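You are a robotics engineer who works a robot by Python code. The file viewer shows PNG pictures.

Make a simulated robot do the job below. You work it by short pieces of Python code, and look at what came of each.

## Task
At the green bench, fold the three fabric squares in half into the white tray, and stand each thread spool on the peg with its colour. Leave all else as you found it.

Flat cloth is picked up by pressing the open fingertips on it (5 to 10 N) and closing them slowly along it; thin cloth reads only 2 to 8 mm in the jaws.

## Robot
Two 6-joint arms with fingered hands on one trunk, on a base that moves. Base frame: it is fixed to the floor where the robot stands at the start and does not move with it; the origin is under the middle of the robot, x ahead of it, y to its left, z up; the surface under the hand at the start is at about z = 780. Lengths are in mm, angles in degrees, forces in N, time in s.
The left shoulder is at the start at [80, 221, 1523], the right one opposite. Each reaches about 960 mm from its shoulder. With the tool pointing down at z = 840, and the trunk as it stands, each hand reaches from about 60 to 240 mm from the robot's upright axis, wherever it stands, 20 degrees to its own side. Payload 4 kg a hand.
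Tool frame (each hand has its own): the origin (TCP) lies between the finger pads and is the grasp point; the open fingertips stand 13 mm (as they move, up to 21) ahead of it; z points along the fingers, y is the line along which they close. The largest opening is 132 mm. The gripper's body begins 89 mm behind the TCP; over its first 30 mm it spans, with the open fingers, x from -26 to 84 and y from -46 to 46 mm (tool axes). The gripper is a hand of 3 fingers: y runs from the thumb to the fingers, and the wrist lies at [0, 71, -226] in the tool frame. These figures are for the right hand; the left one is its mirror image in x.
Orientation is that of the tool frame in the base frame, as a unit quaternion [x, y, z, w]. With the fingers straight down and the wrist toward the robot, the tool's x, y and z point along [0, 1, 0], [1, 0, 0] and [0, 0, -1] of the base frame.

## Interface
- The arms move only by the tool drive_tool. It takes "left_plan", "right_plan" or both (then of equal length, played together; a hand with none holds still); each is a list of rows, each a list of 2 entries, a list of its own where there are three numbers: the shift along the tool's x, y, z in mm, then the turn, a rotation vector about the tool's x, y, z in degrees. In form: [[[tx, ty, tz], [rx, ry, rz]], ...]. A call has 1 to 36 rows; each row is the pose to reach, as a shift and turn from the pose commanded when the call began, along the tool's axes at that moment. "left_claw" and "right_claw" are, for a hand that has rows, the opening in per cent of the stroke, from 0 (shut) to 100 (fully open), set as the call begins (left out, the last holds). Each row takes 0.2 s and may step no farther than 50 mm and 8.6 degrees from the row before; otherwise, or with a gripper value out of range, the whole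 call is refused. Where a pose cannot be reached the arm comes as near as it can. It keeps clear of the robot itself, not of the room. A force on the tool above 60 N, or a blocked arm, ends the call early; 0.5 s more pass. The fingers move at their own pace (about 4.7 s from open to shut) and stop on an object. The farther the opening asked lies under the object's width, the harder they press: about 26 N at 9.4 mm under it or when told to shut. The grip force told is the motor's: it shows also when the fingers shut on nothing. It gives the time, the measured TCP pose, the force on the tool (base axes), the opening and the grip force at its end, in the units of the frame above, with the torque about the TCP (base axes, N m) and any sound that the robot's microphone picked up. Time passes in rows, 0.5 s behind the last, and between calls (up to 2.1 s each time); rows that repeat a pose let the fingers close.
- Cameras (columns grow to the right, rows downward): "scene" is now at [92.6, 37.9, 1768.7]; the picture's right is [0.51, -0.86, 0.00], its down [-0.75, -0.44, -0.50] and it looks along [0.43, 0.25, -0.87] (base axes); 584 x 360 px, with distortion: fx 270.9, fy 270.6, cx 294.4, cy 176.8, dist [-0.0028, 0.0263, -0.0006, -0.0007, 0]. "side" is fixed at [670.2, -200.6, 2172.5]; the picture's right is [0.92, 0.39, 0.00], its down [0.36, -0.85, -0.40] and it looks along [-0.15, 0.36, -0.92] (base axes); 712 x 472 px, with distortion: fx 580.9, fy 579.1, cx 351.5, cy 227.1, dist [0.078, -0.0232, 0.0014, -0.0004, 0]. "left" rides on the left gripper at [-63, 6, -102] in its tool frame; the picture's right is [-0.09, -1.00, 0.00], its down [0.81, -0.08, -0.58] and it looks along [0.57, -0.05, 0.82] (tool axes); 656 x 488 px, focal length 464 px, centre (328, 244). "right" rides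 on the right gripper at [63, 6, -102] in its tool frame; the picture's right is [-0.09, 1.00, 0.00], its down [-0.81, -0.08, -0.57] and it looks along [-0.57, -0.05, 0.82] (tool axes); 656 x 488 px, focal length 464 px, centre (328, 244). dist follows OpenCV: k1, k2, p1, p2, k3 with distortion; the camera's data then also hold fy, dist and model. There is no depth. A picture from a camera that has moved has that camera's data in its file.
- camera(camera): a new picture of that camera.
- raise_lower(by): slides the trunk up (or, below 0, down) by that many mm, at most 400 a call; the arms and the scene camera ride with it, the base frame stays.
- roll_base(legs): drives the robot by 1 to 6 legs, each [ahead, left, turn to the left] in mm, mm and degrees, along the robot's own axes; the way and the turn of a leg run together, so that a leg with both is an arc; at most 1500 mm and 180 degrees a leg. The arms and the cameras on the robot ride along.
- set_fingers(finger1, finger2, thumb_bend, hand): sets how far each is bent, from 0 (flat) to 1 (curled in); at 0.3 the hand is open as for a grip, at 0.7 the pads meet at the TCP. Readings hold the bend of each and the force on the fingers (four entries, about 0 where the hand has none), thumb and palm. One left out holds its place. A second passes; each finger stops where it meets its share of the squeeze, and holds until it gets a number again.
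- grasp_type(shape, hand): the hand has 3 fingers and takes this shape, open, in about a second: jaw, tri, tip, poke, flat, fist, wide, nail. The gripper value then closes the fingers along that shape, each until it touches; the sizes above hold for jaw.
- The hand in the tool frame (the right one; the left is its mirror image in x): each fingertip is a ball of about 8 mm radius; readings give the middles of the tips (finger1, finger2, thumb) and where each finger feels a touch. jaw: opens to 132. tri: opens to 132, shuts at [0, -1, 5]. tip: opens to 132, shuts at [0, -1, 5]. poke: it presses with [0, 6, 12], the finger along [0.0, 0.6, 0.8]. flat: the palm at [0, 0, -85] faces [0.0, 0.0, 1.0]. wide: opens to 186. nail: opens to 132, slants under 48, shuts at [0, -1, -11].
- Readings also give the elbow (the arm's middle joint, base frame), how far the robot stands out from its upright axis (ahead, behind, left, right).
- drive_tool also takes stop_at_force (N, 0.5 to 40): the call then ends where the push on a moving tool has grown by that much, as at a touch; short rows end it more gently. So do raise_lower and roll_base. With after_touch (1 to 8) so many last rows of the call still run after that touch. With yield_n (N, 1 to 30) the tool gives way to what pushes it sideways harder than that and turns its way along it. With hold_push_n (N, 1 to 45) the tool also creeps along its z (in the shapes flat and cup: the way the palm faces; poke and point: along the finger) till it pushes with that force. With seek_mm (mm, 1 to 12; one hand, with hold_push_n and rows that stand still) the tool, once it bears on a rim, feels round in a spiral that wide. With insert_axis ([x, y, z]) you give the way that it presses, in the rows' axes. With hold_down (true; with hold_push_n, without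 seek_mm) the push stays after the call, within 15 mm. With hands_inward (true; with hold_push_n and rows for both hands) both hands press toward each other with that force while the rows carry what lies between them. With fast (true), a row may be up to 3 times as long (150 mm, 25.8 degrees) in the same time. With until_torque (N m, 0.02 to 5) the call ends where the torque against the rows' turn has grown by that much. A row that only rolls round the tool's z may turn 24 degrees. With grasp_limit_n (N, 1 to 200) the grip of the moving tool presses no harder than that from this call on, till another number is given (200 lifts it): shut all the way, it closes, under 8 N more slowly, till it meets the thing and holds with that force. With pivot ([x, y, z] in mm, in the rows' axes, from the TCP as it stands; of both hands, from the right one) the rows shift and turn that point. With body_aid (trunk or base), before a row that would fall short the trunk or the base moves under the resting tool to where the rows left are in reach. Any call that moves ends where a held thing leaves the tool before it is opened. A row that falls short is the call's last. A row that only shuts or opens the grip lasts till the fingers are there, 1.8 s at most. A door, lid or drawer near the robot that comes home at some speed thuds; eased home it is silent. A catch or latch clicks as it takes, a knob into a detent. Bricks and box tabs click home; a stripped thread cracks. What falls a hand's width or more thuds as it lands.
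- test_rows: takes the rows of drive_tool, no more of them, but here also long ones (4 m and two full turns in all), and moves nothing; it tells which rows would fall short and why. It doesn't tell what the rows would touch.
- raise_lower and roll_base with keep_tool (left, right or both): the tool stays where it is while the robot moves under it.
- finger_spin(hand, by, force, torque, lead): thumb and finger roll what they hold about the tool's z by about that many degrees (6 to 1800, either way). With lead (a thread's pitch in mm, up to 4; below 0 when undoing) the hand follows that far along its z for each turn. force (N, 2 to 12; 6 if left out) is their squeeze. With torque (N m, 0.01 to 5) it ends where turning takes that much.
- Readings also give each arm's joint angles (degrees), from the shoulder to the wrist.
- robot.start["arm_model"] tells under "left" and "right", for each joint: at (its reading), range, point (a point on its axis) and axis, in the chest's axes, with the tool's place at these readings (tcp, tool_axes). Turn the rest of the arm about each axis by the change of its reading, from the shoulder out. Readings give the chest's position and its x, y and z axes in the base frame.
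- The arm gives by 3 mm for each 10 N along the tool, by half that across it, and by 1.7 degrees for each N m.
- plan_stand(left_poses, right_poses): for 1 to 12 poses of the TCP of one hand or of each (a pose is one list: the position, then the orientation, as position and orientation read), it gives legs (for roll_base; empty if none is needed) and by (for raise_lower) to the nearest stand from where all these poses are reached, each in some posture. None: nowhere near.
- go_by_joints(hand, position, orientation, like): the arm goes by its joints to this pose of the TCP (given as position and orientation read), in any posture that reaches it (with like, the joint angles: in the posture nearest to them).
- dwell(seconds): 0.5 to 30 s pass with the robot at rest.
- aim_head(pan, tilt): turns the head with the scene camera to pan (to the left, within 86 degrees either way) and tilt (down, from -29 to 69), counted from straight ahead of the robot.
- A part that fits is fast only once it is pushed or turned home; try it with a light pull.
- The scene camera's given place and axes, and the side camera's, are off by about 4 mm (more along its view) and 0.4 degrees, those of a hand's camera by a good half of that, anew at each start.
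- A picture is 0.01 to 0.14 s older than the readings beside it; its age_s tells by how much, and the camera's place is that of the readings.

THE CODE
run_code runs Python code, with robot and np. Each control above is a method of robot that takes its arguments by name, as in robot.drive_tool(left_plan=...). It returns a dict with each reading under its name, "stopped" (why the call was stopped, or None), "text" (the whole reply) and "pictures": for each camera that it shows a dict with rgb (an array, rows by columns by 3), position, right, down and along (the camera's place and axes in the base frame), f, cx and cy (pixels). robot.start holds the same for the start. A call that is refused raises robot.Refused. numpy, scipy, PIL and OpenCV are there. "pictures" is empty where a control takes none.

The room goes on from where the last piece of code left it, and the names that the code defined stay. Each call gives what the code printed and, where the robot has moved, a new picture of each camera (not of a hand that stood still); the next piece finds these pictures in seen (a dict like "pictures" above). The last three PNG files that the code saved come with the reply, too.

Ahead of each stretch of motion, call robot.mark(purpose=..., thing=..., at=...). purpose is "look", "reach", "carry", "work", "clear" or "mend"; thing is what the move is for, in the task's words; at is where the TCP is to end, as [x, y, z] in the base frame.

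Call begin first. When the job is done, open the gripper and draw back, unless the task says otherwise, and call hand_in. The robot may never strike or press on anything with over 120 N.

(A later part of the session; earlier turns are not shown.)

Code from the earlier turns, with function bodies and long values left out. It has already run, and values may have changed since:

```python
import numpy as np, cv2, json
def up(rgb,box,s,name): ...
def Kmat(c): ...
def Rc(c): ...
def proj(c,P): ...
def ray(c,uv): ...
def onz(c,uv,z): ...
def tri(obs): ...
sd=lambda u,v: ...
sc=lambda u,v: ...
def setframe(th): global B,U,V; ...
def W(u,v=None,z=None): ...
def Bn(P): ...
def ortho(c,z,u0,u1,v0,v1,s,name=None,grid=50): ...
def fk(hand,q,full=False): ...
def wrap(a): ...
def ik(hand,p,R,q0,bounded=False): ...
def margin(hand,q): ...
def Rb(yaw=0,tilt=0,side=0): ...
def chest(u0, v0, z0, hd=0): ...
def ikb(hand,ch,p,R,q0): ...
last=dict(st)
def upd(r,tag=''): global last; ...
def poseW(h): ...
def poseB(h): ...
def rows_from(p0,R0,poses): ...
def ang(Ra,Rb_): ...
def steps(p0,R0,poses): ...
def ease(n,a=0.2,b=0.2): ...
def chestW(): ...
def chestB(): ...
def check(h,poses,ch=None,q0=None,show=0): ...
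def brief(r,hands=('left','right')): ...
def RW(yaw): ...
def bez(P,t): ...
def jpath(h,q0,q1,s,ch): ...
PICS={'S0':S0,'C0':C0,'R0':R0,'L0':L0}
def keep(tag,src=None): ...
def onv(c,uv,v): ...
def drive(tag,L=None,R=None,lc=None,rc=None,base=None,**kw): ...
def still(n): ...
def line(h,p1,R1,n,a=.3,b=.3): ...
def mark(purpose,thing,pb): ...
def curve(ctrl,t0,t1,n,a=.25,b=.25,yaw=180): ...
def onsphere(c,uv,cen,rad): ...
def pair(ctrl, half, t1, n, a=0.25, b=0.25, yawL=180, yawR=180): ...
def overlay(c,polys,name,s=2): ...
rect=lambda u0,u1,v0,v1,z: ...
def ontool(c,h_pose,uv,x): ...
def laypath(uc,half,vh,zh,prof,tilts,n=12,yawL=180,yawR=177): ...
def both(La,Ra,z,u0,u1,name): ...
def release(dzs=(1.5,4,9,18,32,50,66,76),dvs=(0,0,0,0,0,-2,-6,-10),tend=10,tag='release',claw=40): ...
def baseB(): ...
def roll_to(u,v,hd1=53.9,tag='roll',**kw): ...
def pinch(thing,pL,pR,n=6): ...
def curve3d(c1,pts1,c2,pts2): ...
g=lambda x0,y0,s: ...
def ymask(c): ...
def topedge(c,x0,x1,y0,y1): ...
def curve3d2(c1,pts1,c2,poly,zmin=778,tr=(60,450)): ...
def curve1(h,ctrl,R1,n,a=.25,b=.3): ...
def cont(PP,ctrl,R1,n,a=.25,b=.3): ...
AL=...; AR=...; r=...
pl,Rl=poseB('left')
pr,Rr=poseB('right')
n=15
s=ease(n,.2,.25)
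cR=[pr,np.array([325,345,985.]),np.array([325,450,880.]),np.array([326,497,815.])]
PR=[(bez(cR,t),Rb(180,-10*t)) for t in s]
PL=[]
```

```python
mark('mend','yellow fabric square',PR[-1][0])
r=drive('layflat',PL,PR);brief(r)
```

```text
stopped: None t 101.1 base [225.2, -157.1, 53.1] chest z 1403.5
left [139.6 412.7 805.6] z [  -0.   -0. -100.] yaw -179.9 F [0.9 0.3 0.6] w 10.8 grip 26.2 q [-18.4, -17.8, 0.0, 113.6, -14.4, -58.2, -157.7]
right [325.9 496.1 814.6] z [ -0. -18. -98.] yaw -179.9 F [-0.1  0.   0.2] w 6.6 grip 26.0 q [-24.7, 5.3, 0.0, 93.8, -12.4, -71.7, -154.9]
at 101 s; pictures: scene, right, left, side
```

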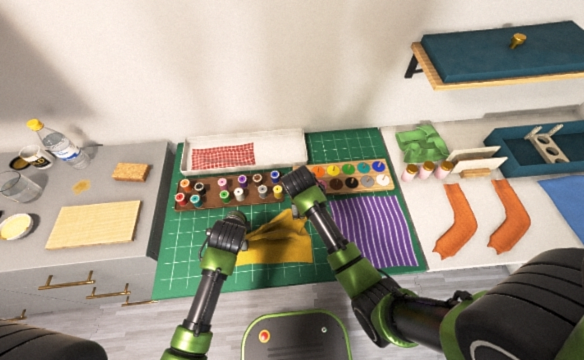

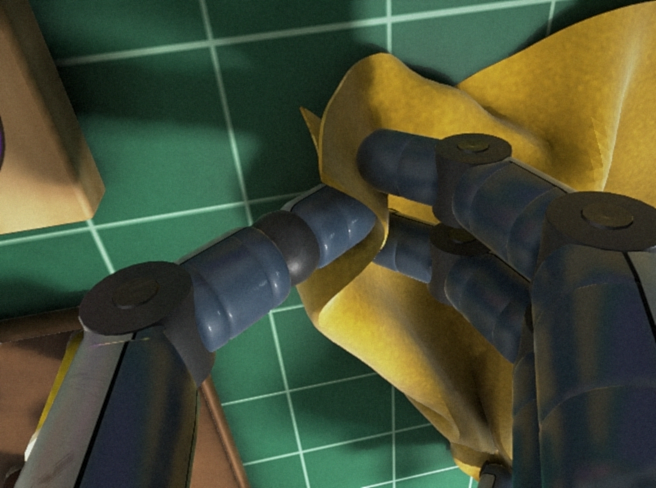

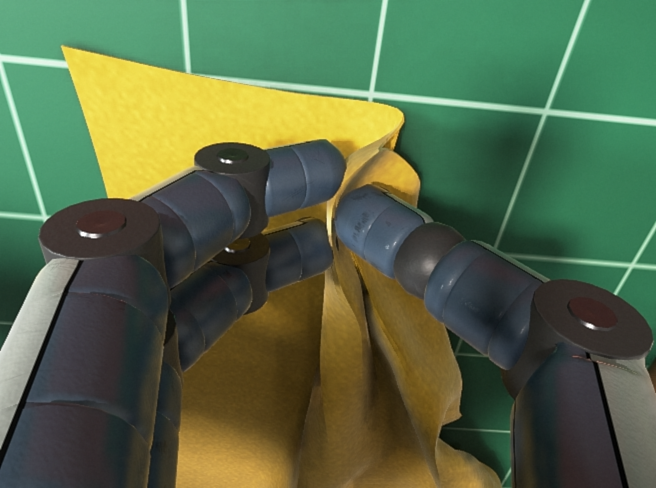

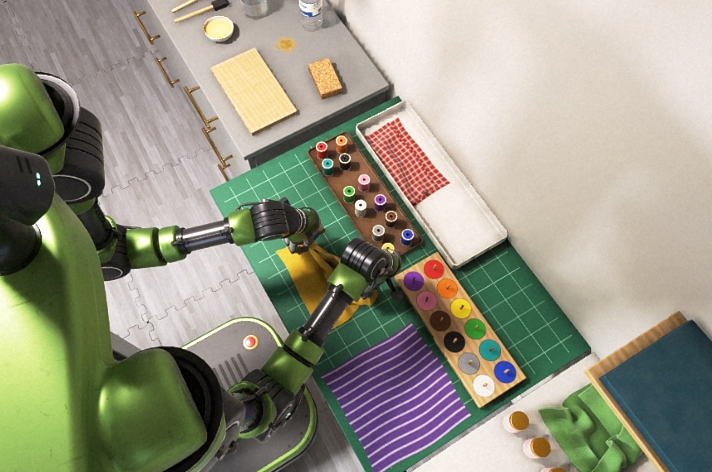

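```python
keep('29');La,Ra,Sa,Ca=[PICS[k+'29'] for k in 'LRSC']
ortho(Ca,783,80,400,280,560,3.5,'a.png',grid=25);ortho(Ra,783,200,400,330,560,4.5,'b.png',grid=25);ortho(Sa,783,80,400,280,560,3.5,'c.png',grid=25);
```

```text
at 101 s; pictures: a.png, b.png, c.png
```

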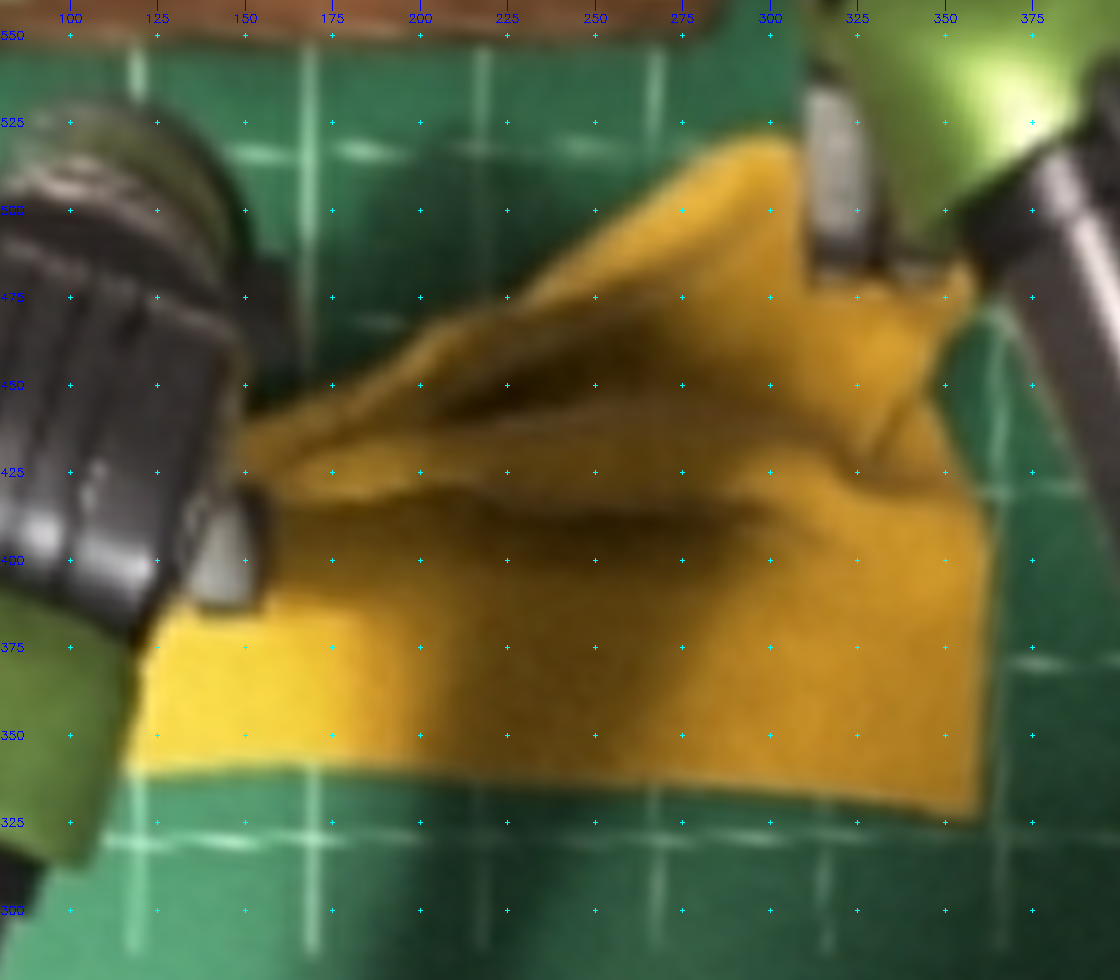

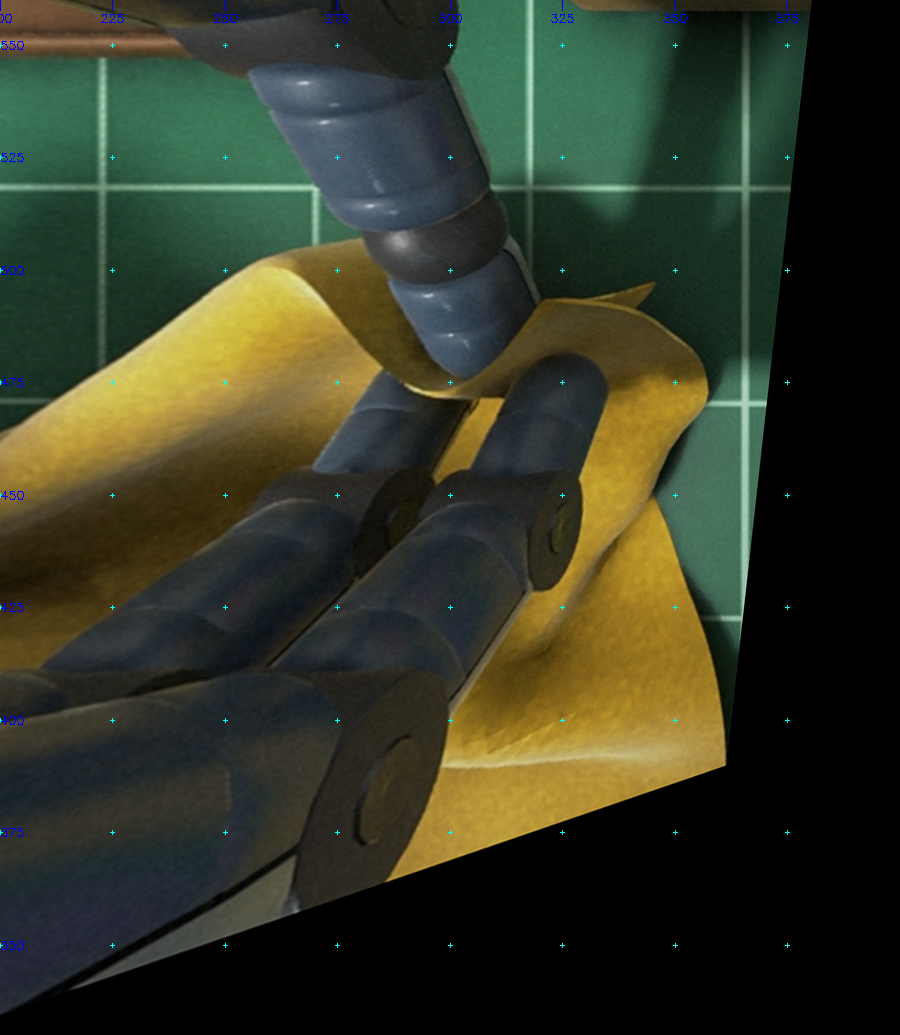

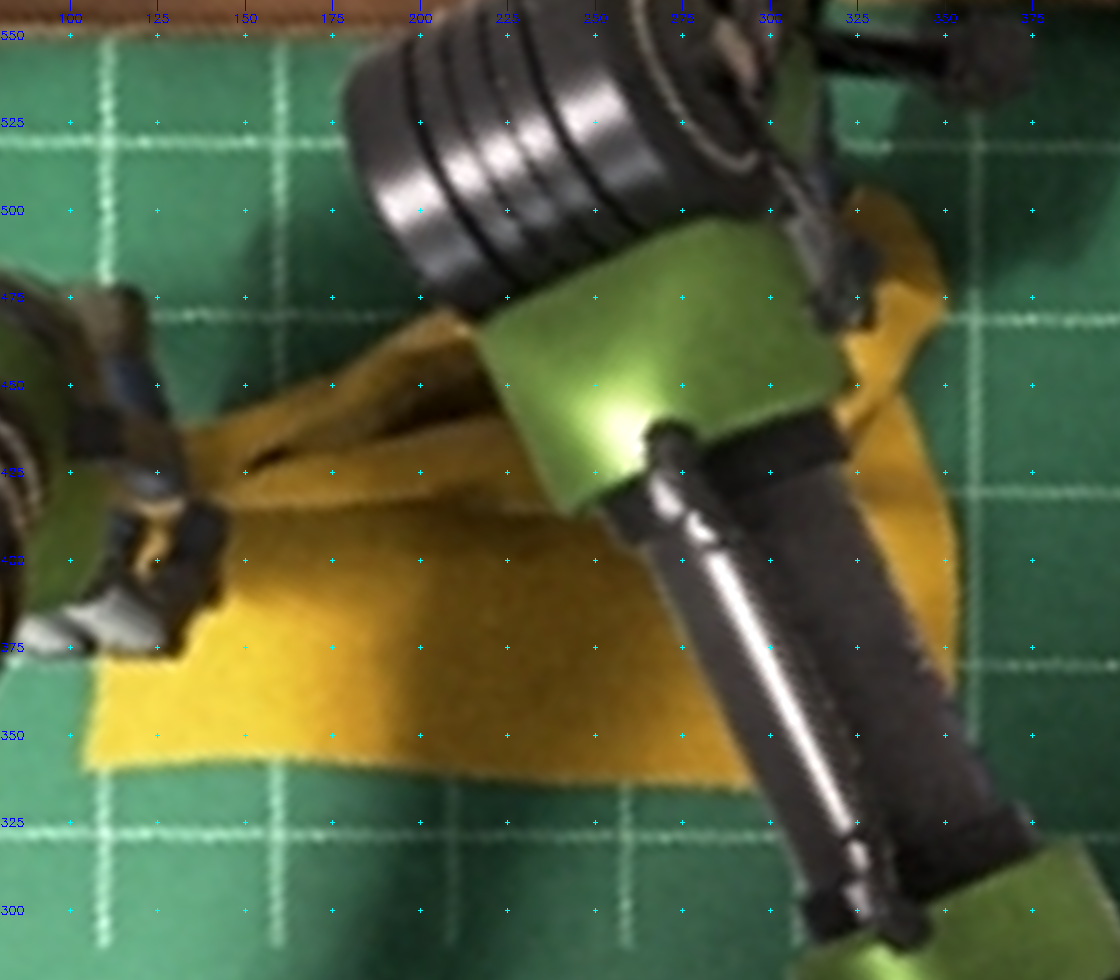

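```python
PL=line('left',(140,445,803),Rb(180,0),5);PR=line('right',(326,532,811),Rb(180,-8),5)
print(check('left',PL)[:2],check('right',PR)[:2])
mark('mend','yellow fabric square',PR[-1][0])
r=drive('pull',PL,PR,stop_at_force=6);brief(r)
```

```text
(np.float64(11.1), np.float64(0.0)) (np.float64(16.6), np.float64(0.0))
stopped: None t 103.0 base [225.2, -157.1, 53.1] chest z 1403.5
left [140.1 444.4 803.5] z [  -0.   -0. -100.] yaw -179.9 F [ 0.6 -0.6  0.7] w 10.8 grip 25.9 q [-16.5, -13.1, 0.0, 109.5, -12.9, -58.3, -160.0]
right [325.5 532.1 810.5] z [  1. -14. -99.] yaw -179.9 F [-0.4 -0.5 -0.5] w 6.6 grip 26.2 q [-23.4, 9.2, 0.0, 88.0, -13.0, -67.9, -155.6]
at 103 s; pictures: scene, right, left, side
```

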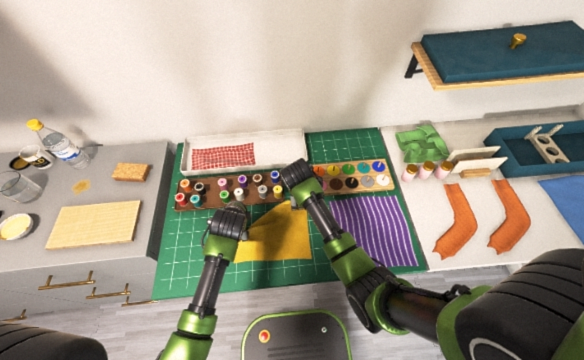

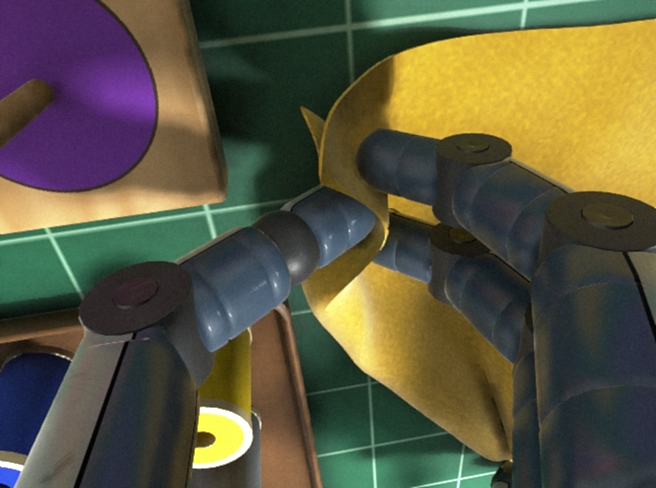

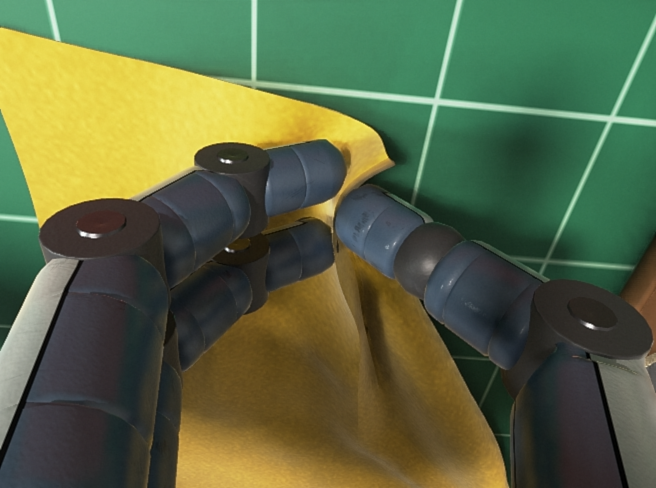

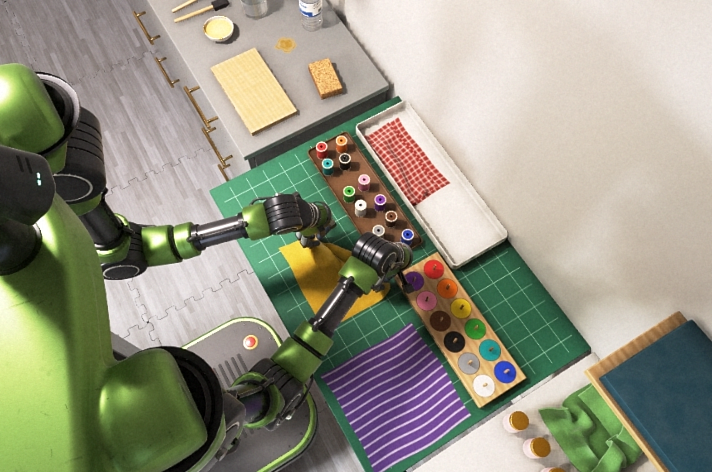

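```python
keep('30');La,Ra,Sa,Ca=[PICS[k+'30'] for k in 'LRSC']
ortho(Ca,783,80,400,300,580,3.5,'a.png',grid=25);ortho(Ra,783,200,400,350,580,4.5,'b.png',grid=25);
```

```text
at 103 s; pictures: a.png, b.png
```

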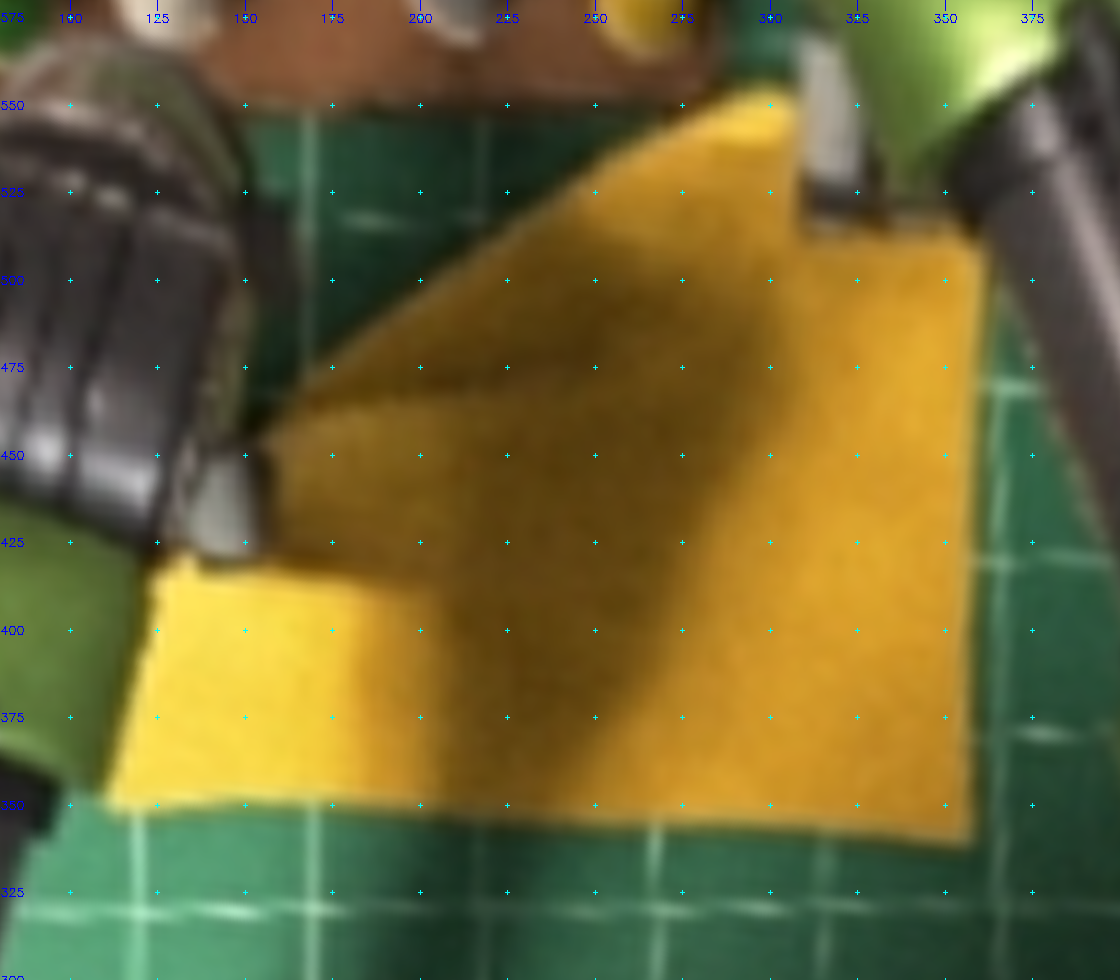

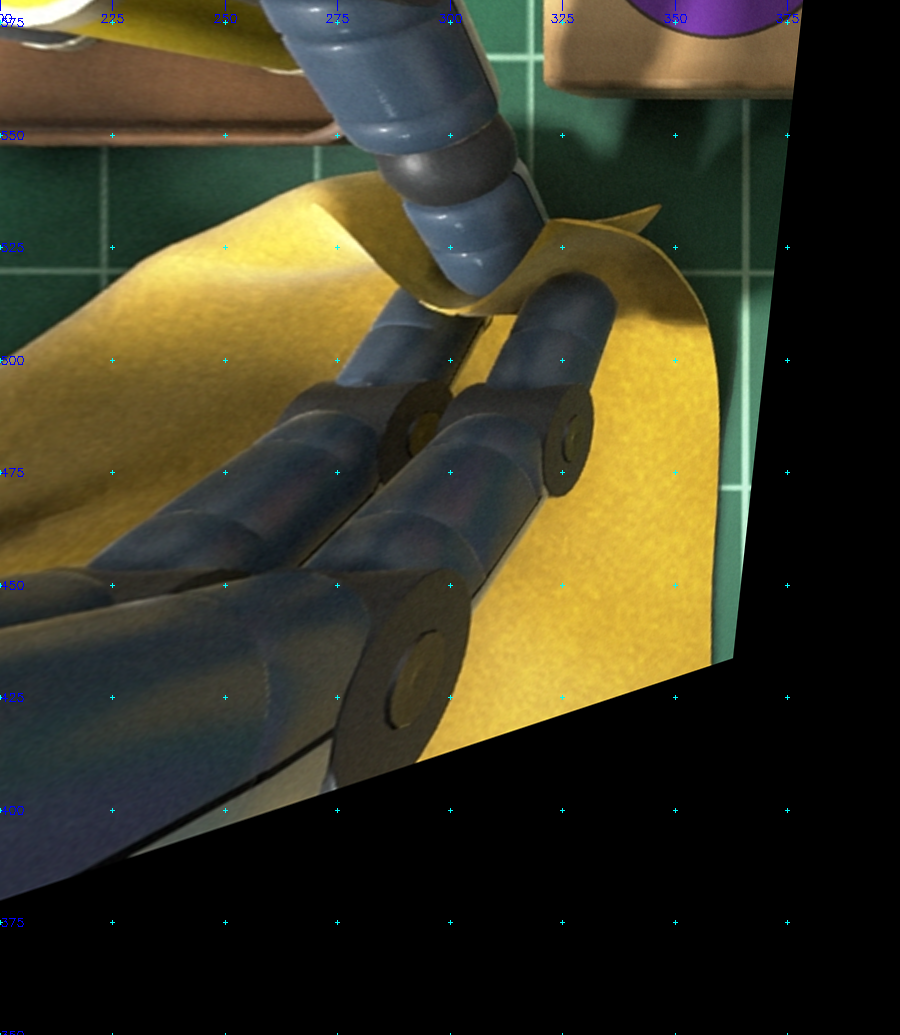

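```python
pr,Rr=poseB('right')
PR=[(pr+[du,dv,dz],Rb(180,t)) for du,dz,dv,t in [(0,2,0,-8),(0,6,0,-8),(0,13,0,-7),(0,24,-2,-6),(0,37,-10,-4),(1,46,-26,-2),(2,48,-46,-1),(2,45,-62,0),(2,41,-70,0)]]
mark('mend','yellow fabric square',PR[-1][0])
r=drive('letgo',None,PR,None,38);brief(r)
```

```text
stopped: None t 105.3 base [225.2, -157.1, 53.1] chest z 1403.5
left [140.2 444.3 803.4] z [  -0.   -0. -100.] yaw -179.9 F [ 0.5 -0.3  0.3] w 10.8 grip 26.3 q [-16.5, -13.0, 0.0, 109.4, -12.9, -58.3, -160.0]
right [327.7 461.5 851.5] z [  -1.    0. -100.] yaw -179.8 F [-0.1  0.5 -0.5] w 50.7 grip 0.0 q [-29.3, -4.8, 0.0, 109.6, -19.0, -69.3, -150.2]
at 105 s; pictures: scene, right, side
```

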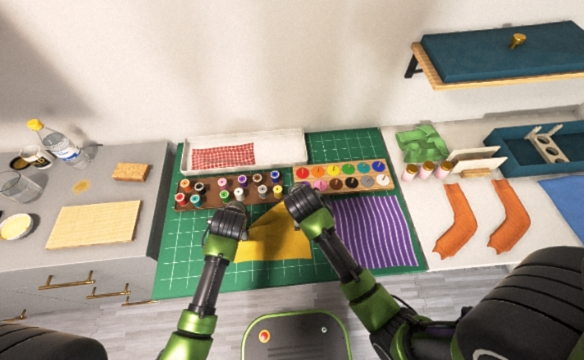

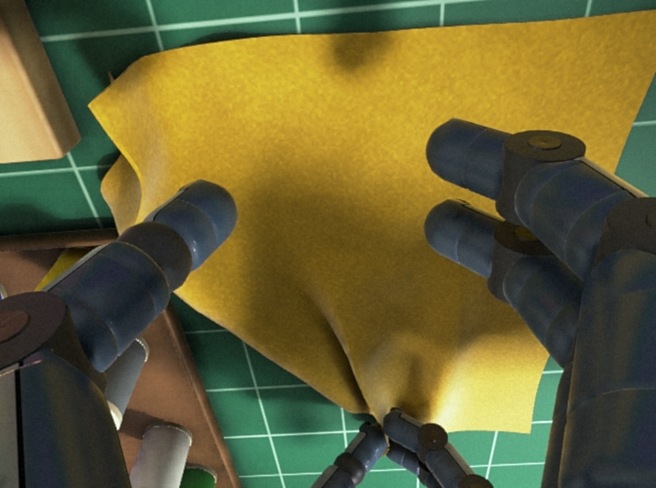

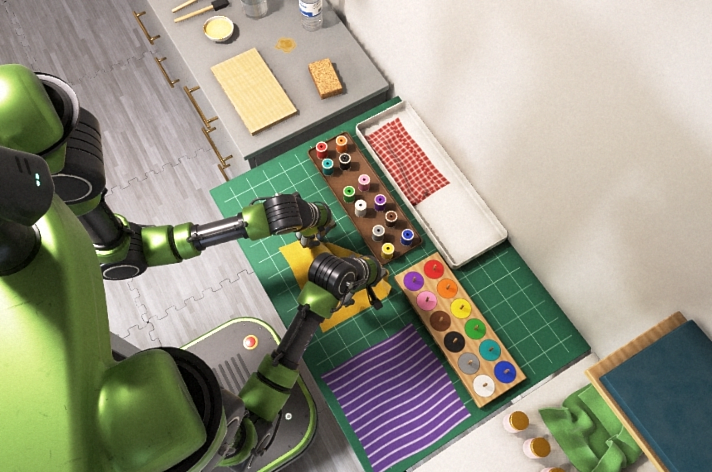

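```python
keep('31');Ra,Sa,Ca=[PICS[k+'31'] for k in 'RSC']
ortho(Ra,781.5,150,400,320,580,4,'a.png',grid=25);
```

```text
at 105 s; pictures: a.png
```

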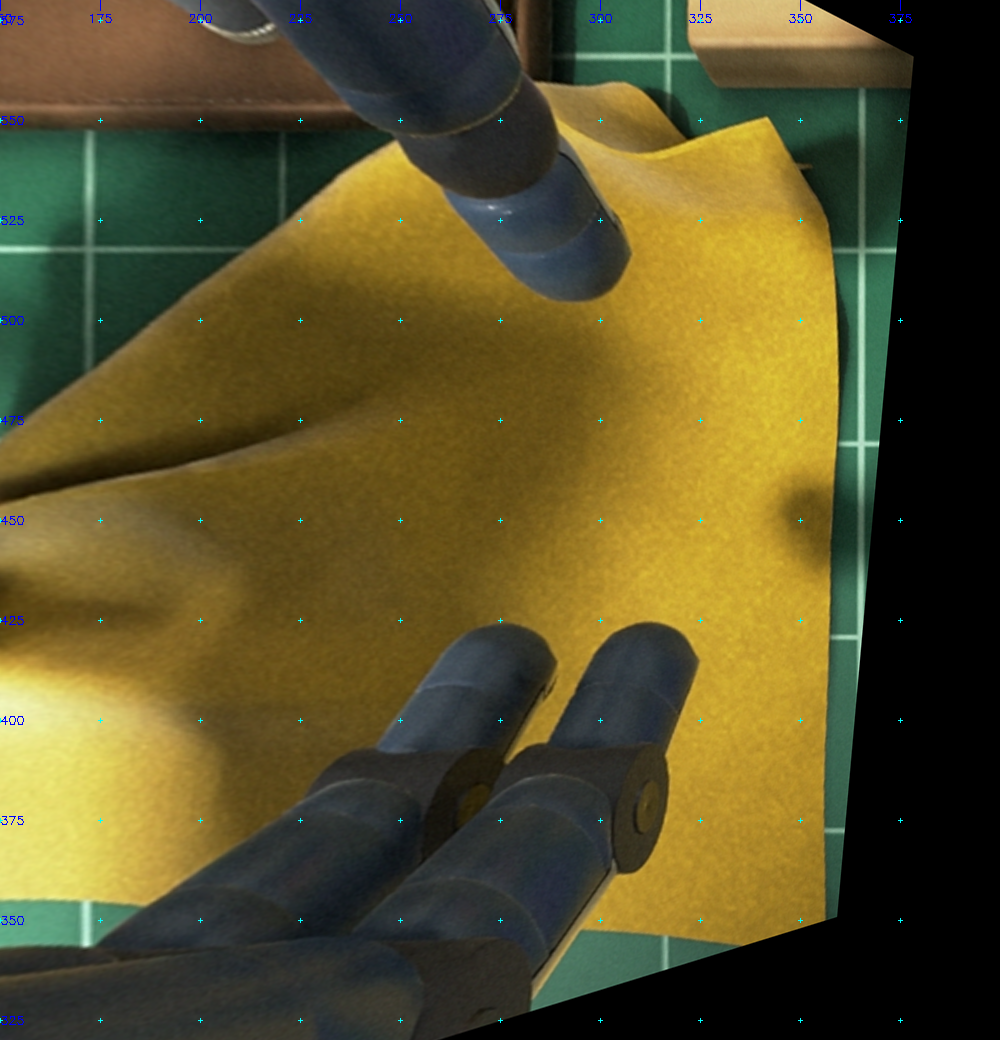

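```python
PR=line('right',(329,454.5,797.5),Rb(180,-.7),4,.25,.5)
mark('reach','yellow fabric square',PR[-1][0])
r=drive('down',None,PR);brief(r)
if not r['stopped']:
    r=upd(robot.drive_tool(right_plan=still(4),hold_push_n=8),'press');brief(r);print(Bn(r['right_ft_torque'])*100)
    if not r['stopped'] and r['right_force'][2]>4:
        mark('work','yellow fabric square',PR[-1][0])
        r=upd(robot.drive_tool(right_plan=still(3),right_claw=0,hold_push_n=8),'pinch');brief(r);print(r['right_fingertips'])
```

```text
stopped: None t 106.5 base [225.2, -157.1, 53.1] chest z 1403.5
left [140.2 444.3 803.4] z [  -0.   -0. -100.] yaw -179.9 F [ 0.8 -0.4  0.2] w 10.8 grip 25.7 q [-16.5, -13.0, 0.0, 109.4, -12.9, -58.3, -160.0]
right [329.5 454.9 797.6] z [   0.   -1. -100.] yaw 179.7 F [-0.3  0.4  0.1] w 50.7 grip 0.1 q [-29.6, -5.8, 0.0, 101.8, -20.7, -62.0, -146.5]
stopped: None t 107.8 base [225.2, -157.2, 53.1] chest z 1403.5
left [140.4 444.2 803.3] z [   1.   -0. -100.] yaw 179.6 F [ 0.1 -0.9  0.7] w 10.8 grip 26.1 q [-16.0, -13.0, 0.0, 109.3, -11.8, -58.0, -161.0]
right [329.3 455.4 794.6] z [   0.   -1. -100.] yaw 179.7 F [ 2.  -0.7  9.4] w 50.4 grip 0.2 q [-29.7, -5.8, 0.0, 101.2, -21.2, -61.3, -146.0]
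[13.2  2.2 -2. ]
stopped: None t 110.1 base [225.2, -157.1, 53.1] chest z 1403.6
left [140.5 444.4 803.3] z [   1.   -0. -100.] yaw 179.6 F [ 0.6 -0.4  0.7] w 10.8 grip 25.7 q [-16.0, -13.0, 0.0, 109.3, -11.8, -57.9, -161.1]
right [329.4 455.5 791.5] z [   0.   -1. -100.] yaw 179.7 F [ 1.8 -0.7  6.9] w 12.3 grip 26.2 q [-29.6, -5.8, 0.0, 100.7, -20.9, -60.8, -146.1]
[[11.6, 3.4, 0.4], [-12.2, 3.1, 1.9], [0.3, -3.9, -2.5]]
at 110 s; pictures: scene, right, side
```

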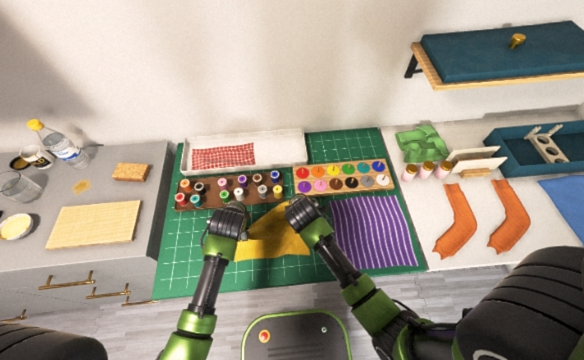

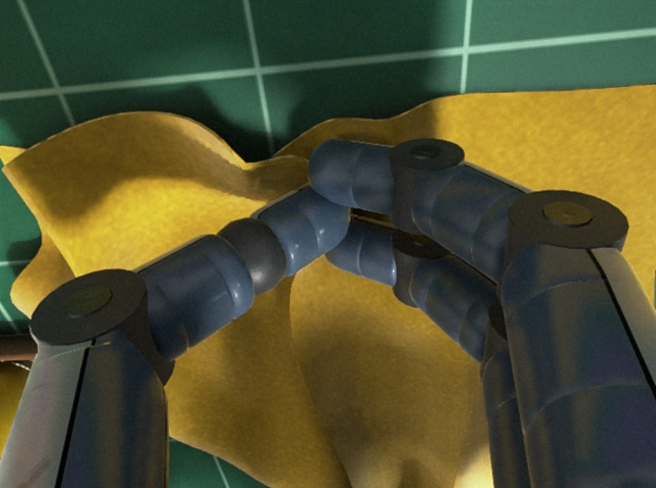

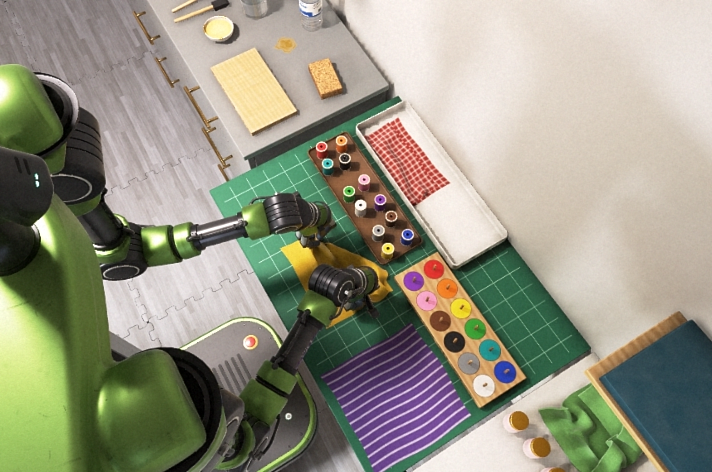

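```python
keep('32');Ra,Sa,Ca=[PICS[k+'32'] for k in 'RSC']
up(Ra['rgb'],(200,90,470,400),4,'a.png');ortho(Ca,783,80,400,300,580,3.5,'b.png',grid=25);print(last['right_bend'])
```

```text
[0.73, 0.72, 0.68]
at 110 s; pictures: a.png, b.png
```

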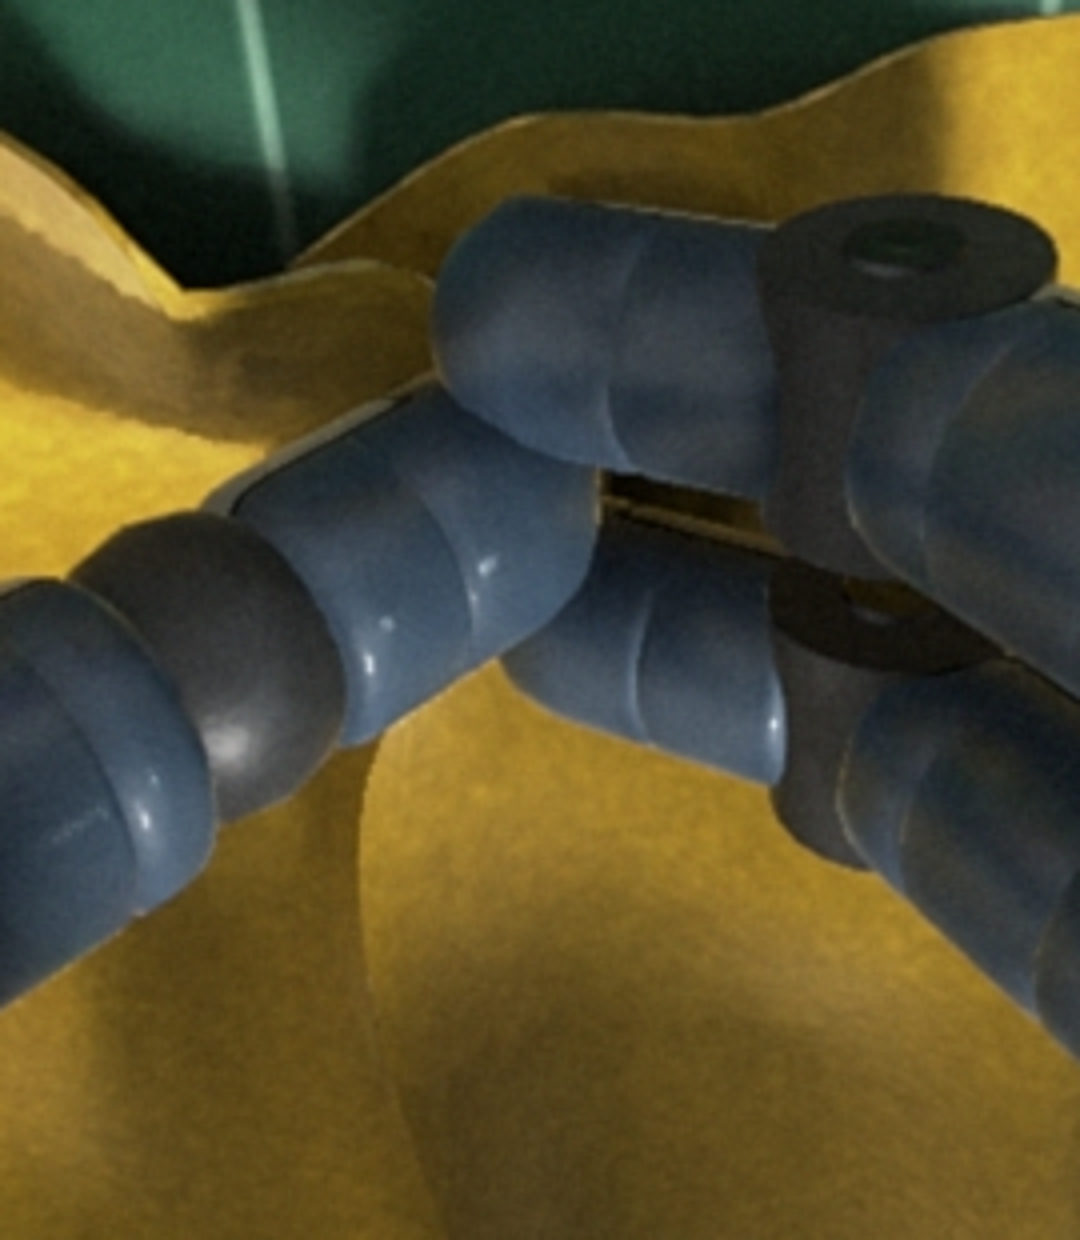

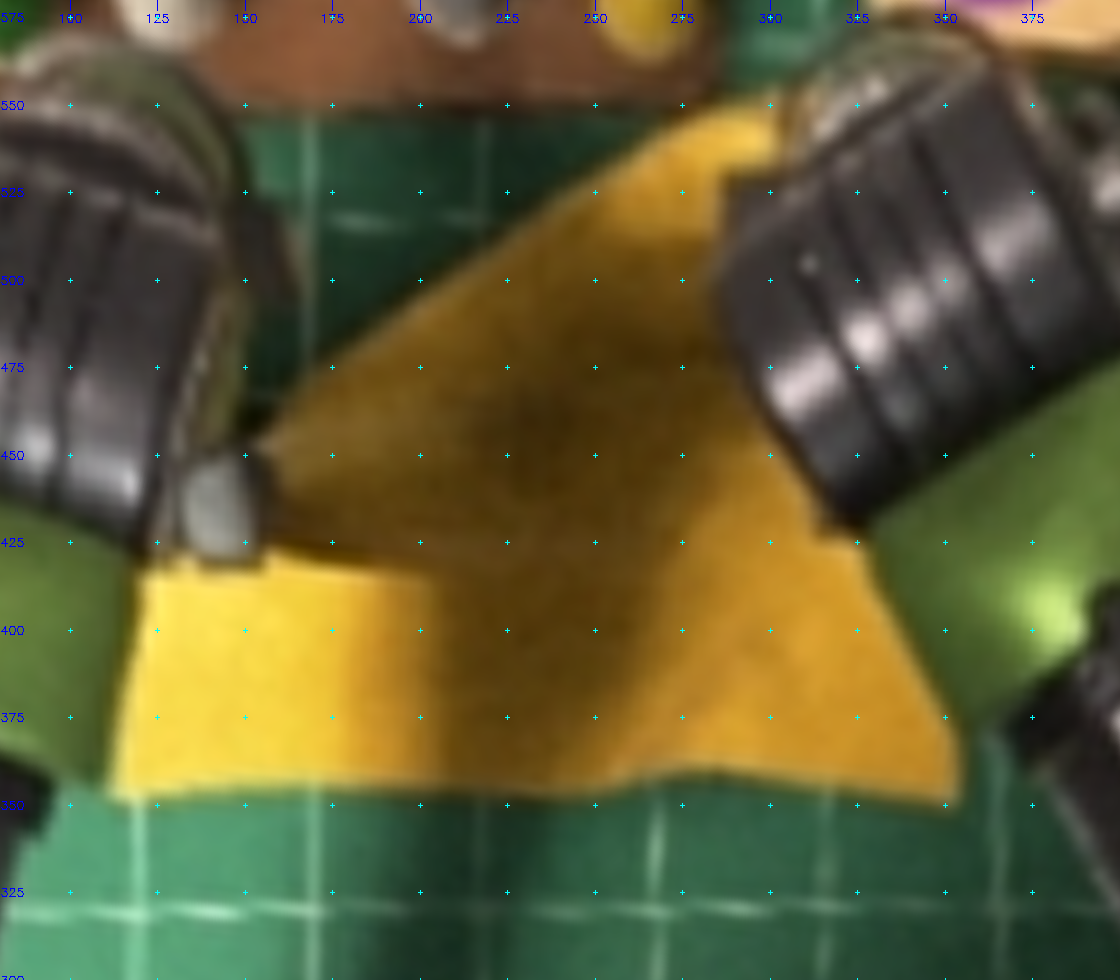

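```python
pr,Rr=poseB('right')
mark('mend','yellow fabric square',pr+[0,0,27])
r=drive('raise',None,line('right',pr+[0,0,29],Rr,4));brief(r);print(r['right_fingertips'])
```

```text
stopped: None t 111.5 base [225.2, -157.1, 53.1] chest z 1403.5
left [140.3 444.6 803.3] z [   1.   -0. -100.] yaw 179.6 F [ 0.3 -0.6  0.6] w 10.8 grip 26.0 q [-16.0, -13.1, 0.0, 109.4, -11.8, -58.0, -161.1]
right [328.9 454.7 817.8] z [   0.   -1. -100.] yaw 179.7 F [ 0.3 -0.2 -1. ] w 3.6 grip 26.0 q [-29.7, -5.8, 0.0, 105.1, -20.2, -65.2, -147.7]
[[11.9, 1.2, 1.0], [-11.6, 2.2, 4.0], [0.3, -3.9, -1.7]]
at 112 s; pictures: scene, right, side
```

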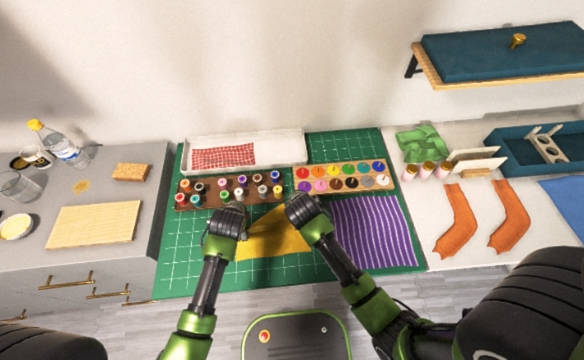

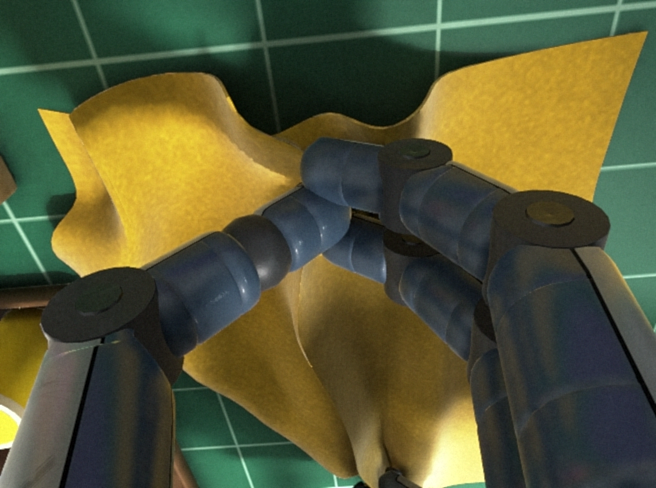

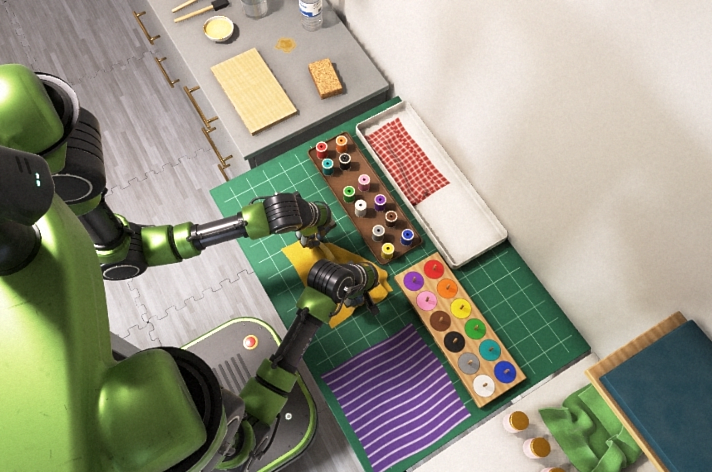

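```python
keep('33')
r=upd(robot.drive_tool(right_plan=still(1),right_claw=30),'open');brief(r)
```

```text
stopped: None t 112.9 base [225.2, -157.1, 53.1] chest z 1403.5
left [140.3 444.6 803.3] z [   1.   -0. -100.] yaw 179.6 F [ 0.3 -0.9  0.2] w 10.8 grip 26.4 q [-16.0, -13.1, 0.0, 109.4, -11.8, -58.0, -161.1]
right [328.9 454.7 817.7] z [   0.   -1. -100.] yaw 179.7 F [ 0.3 -0.1 -1.1] w 39.9 grip 0.0 q [-29.7, -5.8, 0.0, 105.1, -20.2, -65.2, -147.7]
at 113 s; pictures: scene, right, side
```

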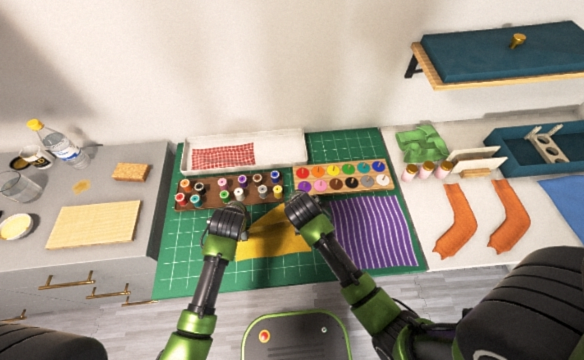

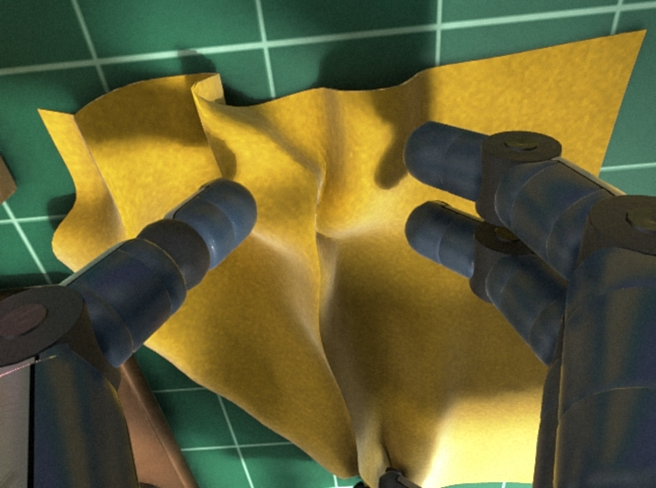

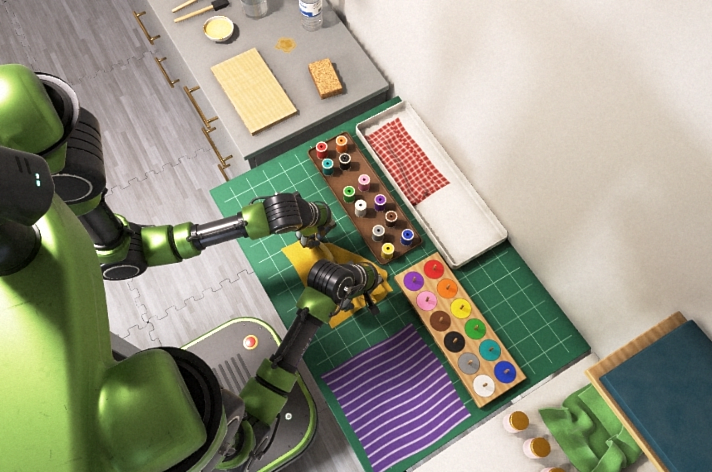

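```python
keep('34');Ra=PICS['R34'];La=PICS['L34']=robot.camera(camera='left')['pictures']['left']
ortho(Ra,781.5,200,400,330,570,4.5,'a.png',grid=25);up(La['rgb'],(180,280,560,488),3,'b.png');up(Ra['rgb'],(170,50,470,400),3,'c.png')
print(Bn(onz(Ra,[(646,31),(600,175),(325,88),(415,73)],781.5)))
for z in(785,795,805): print(z,Bn(onz(Ra,[(322,160),(317,230),(320,335)],z)),proj(La,onz(Ra,[(322,160),(317,230),(320,335)],z)))
```

```text
[[358.2 363.4 781.5]
 [314.1 365.6 781.5]
 [351.5 453.4 781.5]
 [353.2 427.1 781.5]]
785 [[330.4 456.5 785. ]
 [304.5 460.9 785. ]
 [253.2 465.3 785. ]] [[319.8 504.3]
 [332.7 479.3]
 [353.7 418.6]]
795 [[335.  456.  795. ]
 [311.  460.1 795. ]
 [263.5 464.2 795. ]] [[317.9 528.6]
 [329.9 506.5]
 [349.2 453.4]]
805 [[339.6 455.6 805. ]
 [317.5 459.4 805. ]
 [273.8 463.1 805. ]] [[315.9 554. ]
 [327.1 534.7]
 [344.6 488.9]]
at 113 s; pictures: a.png, b.png, c.png
```

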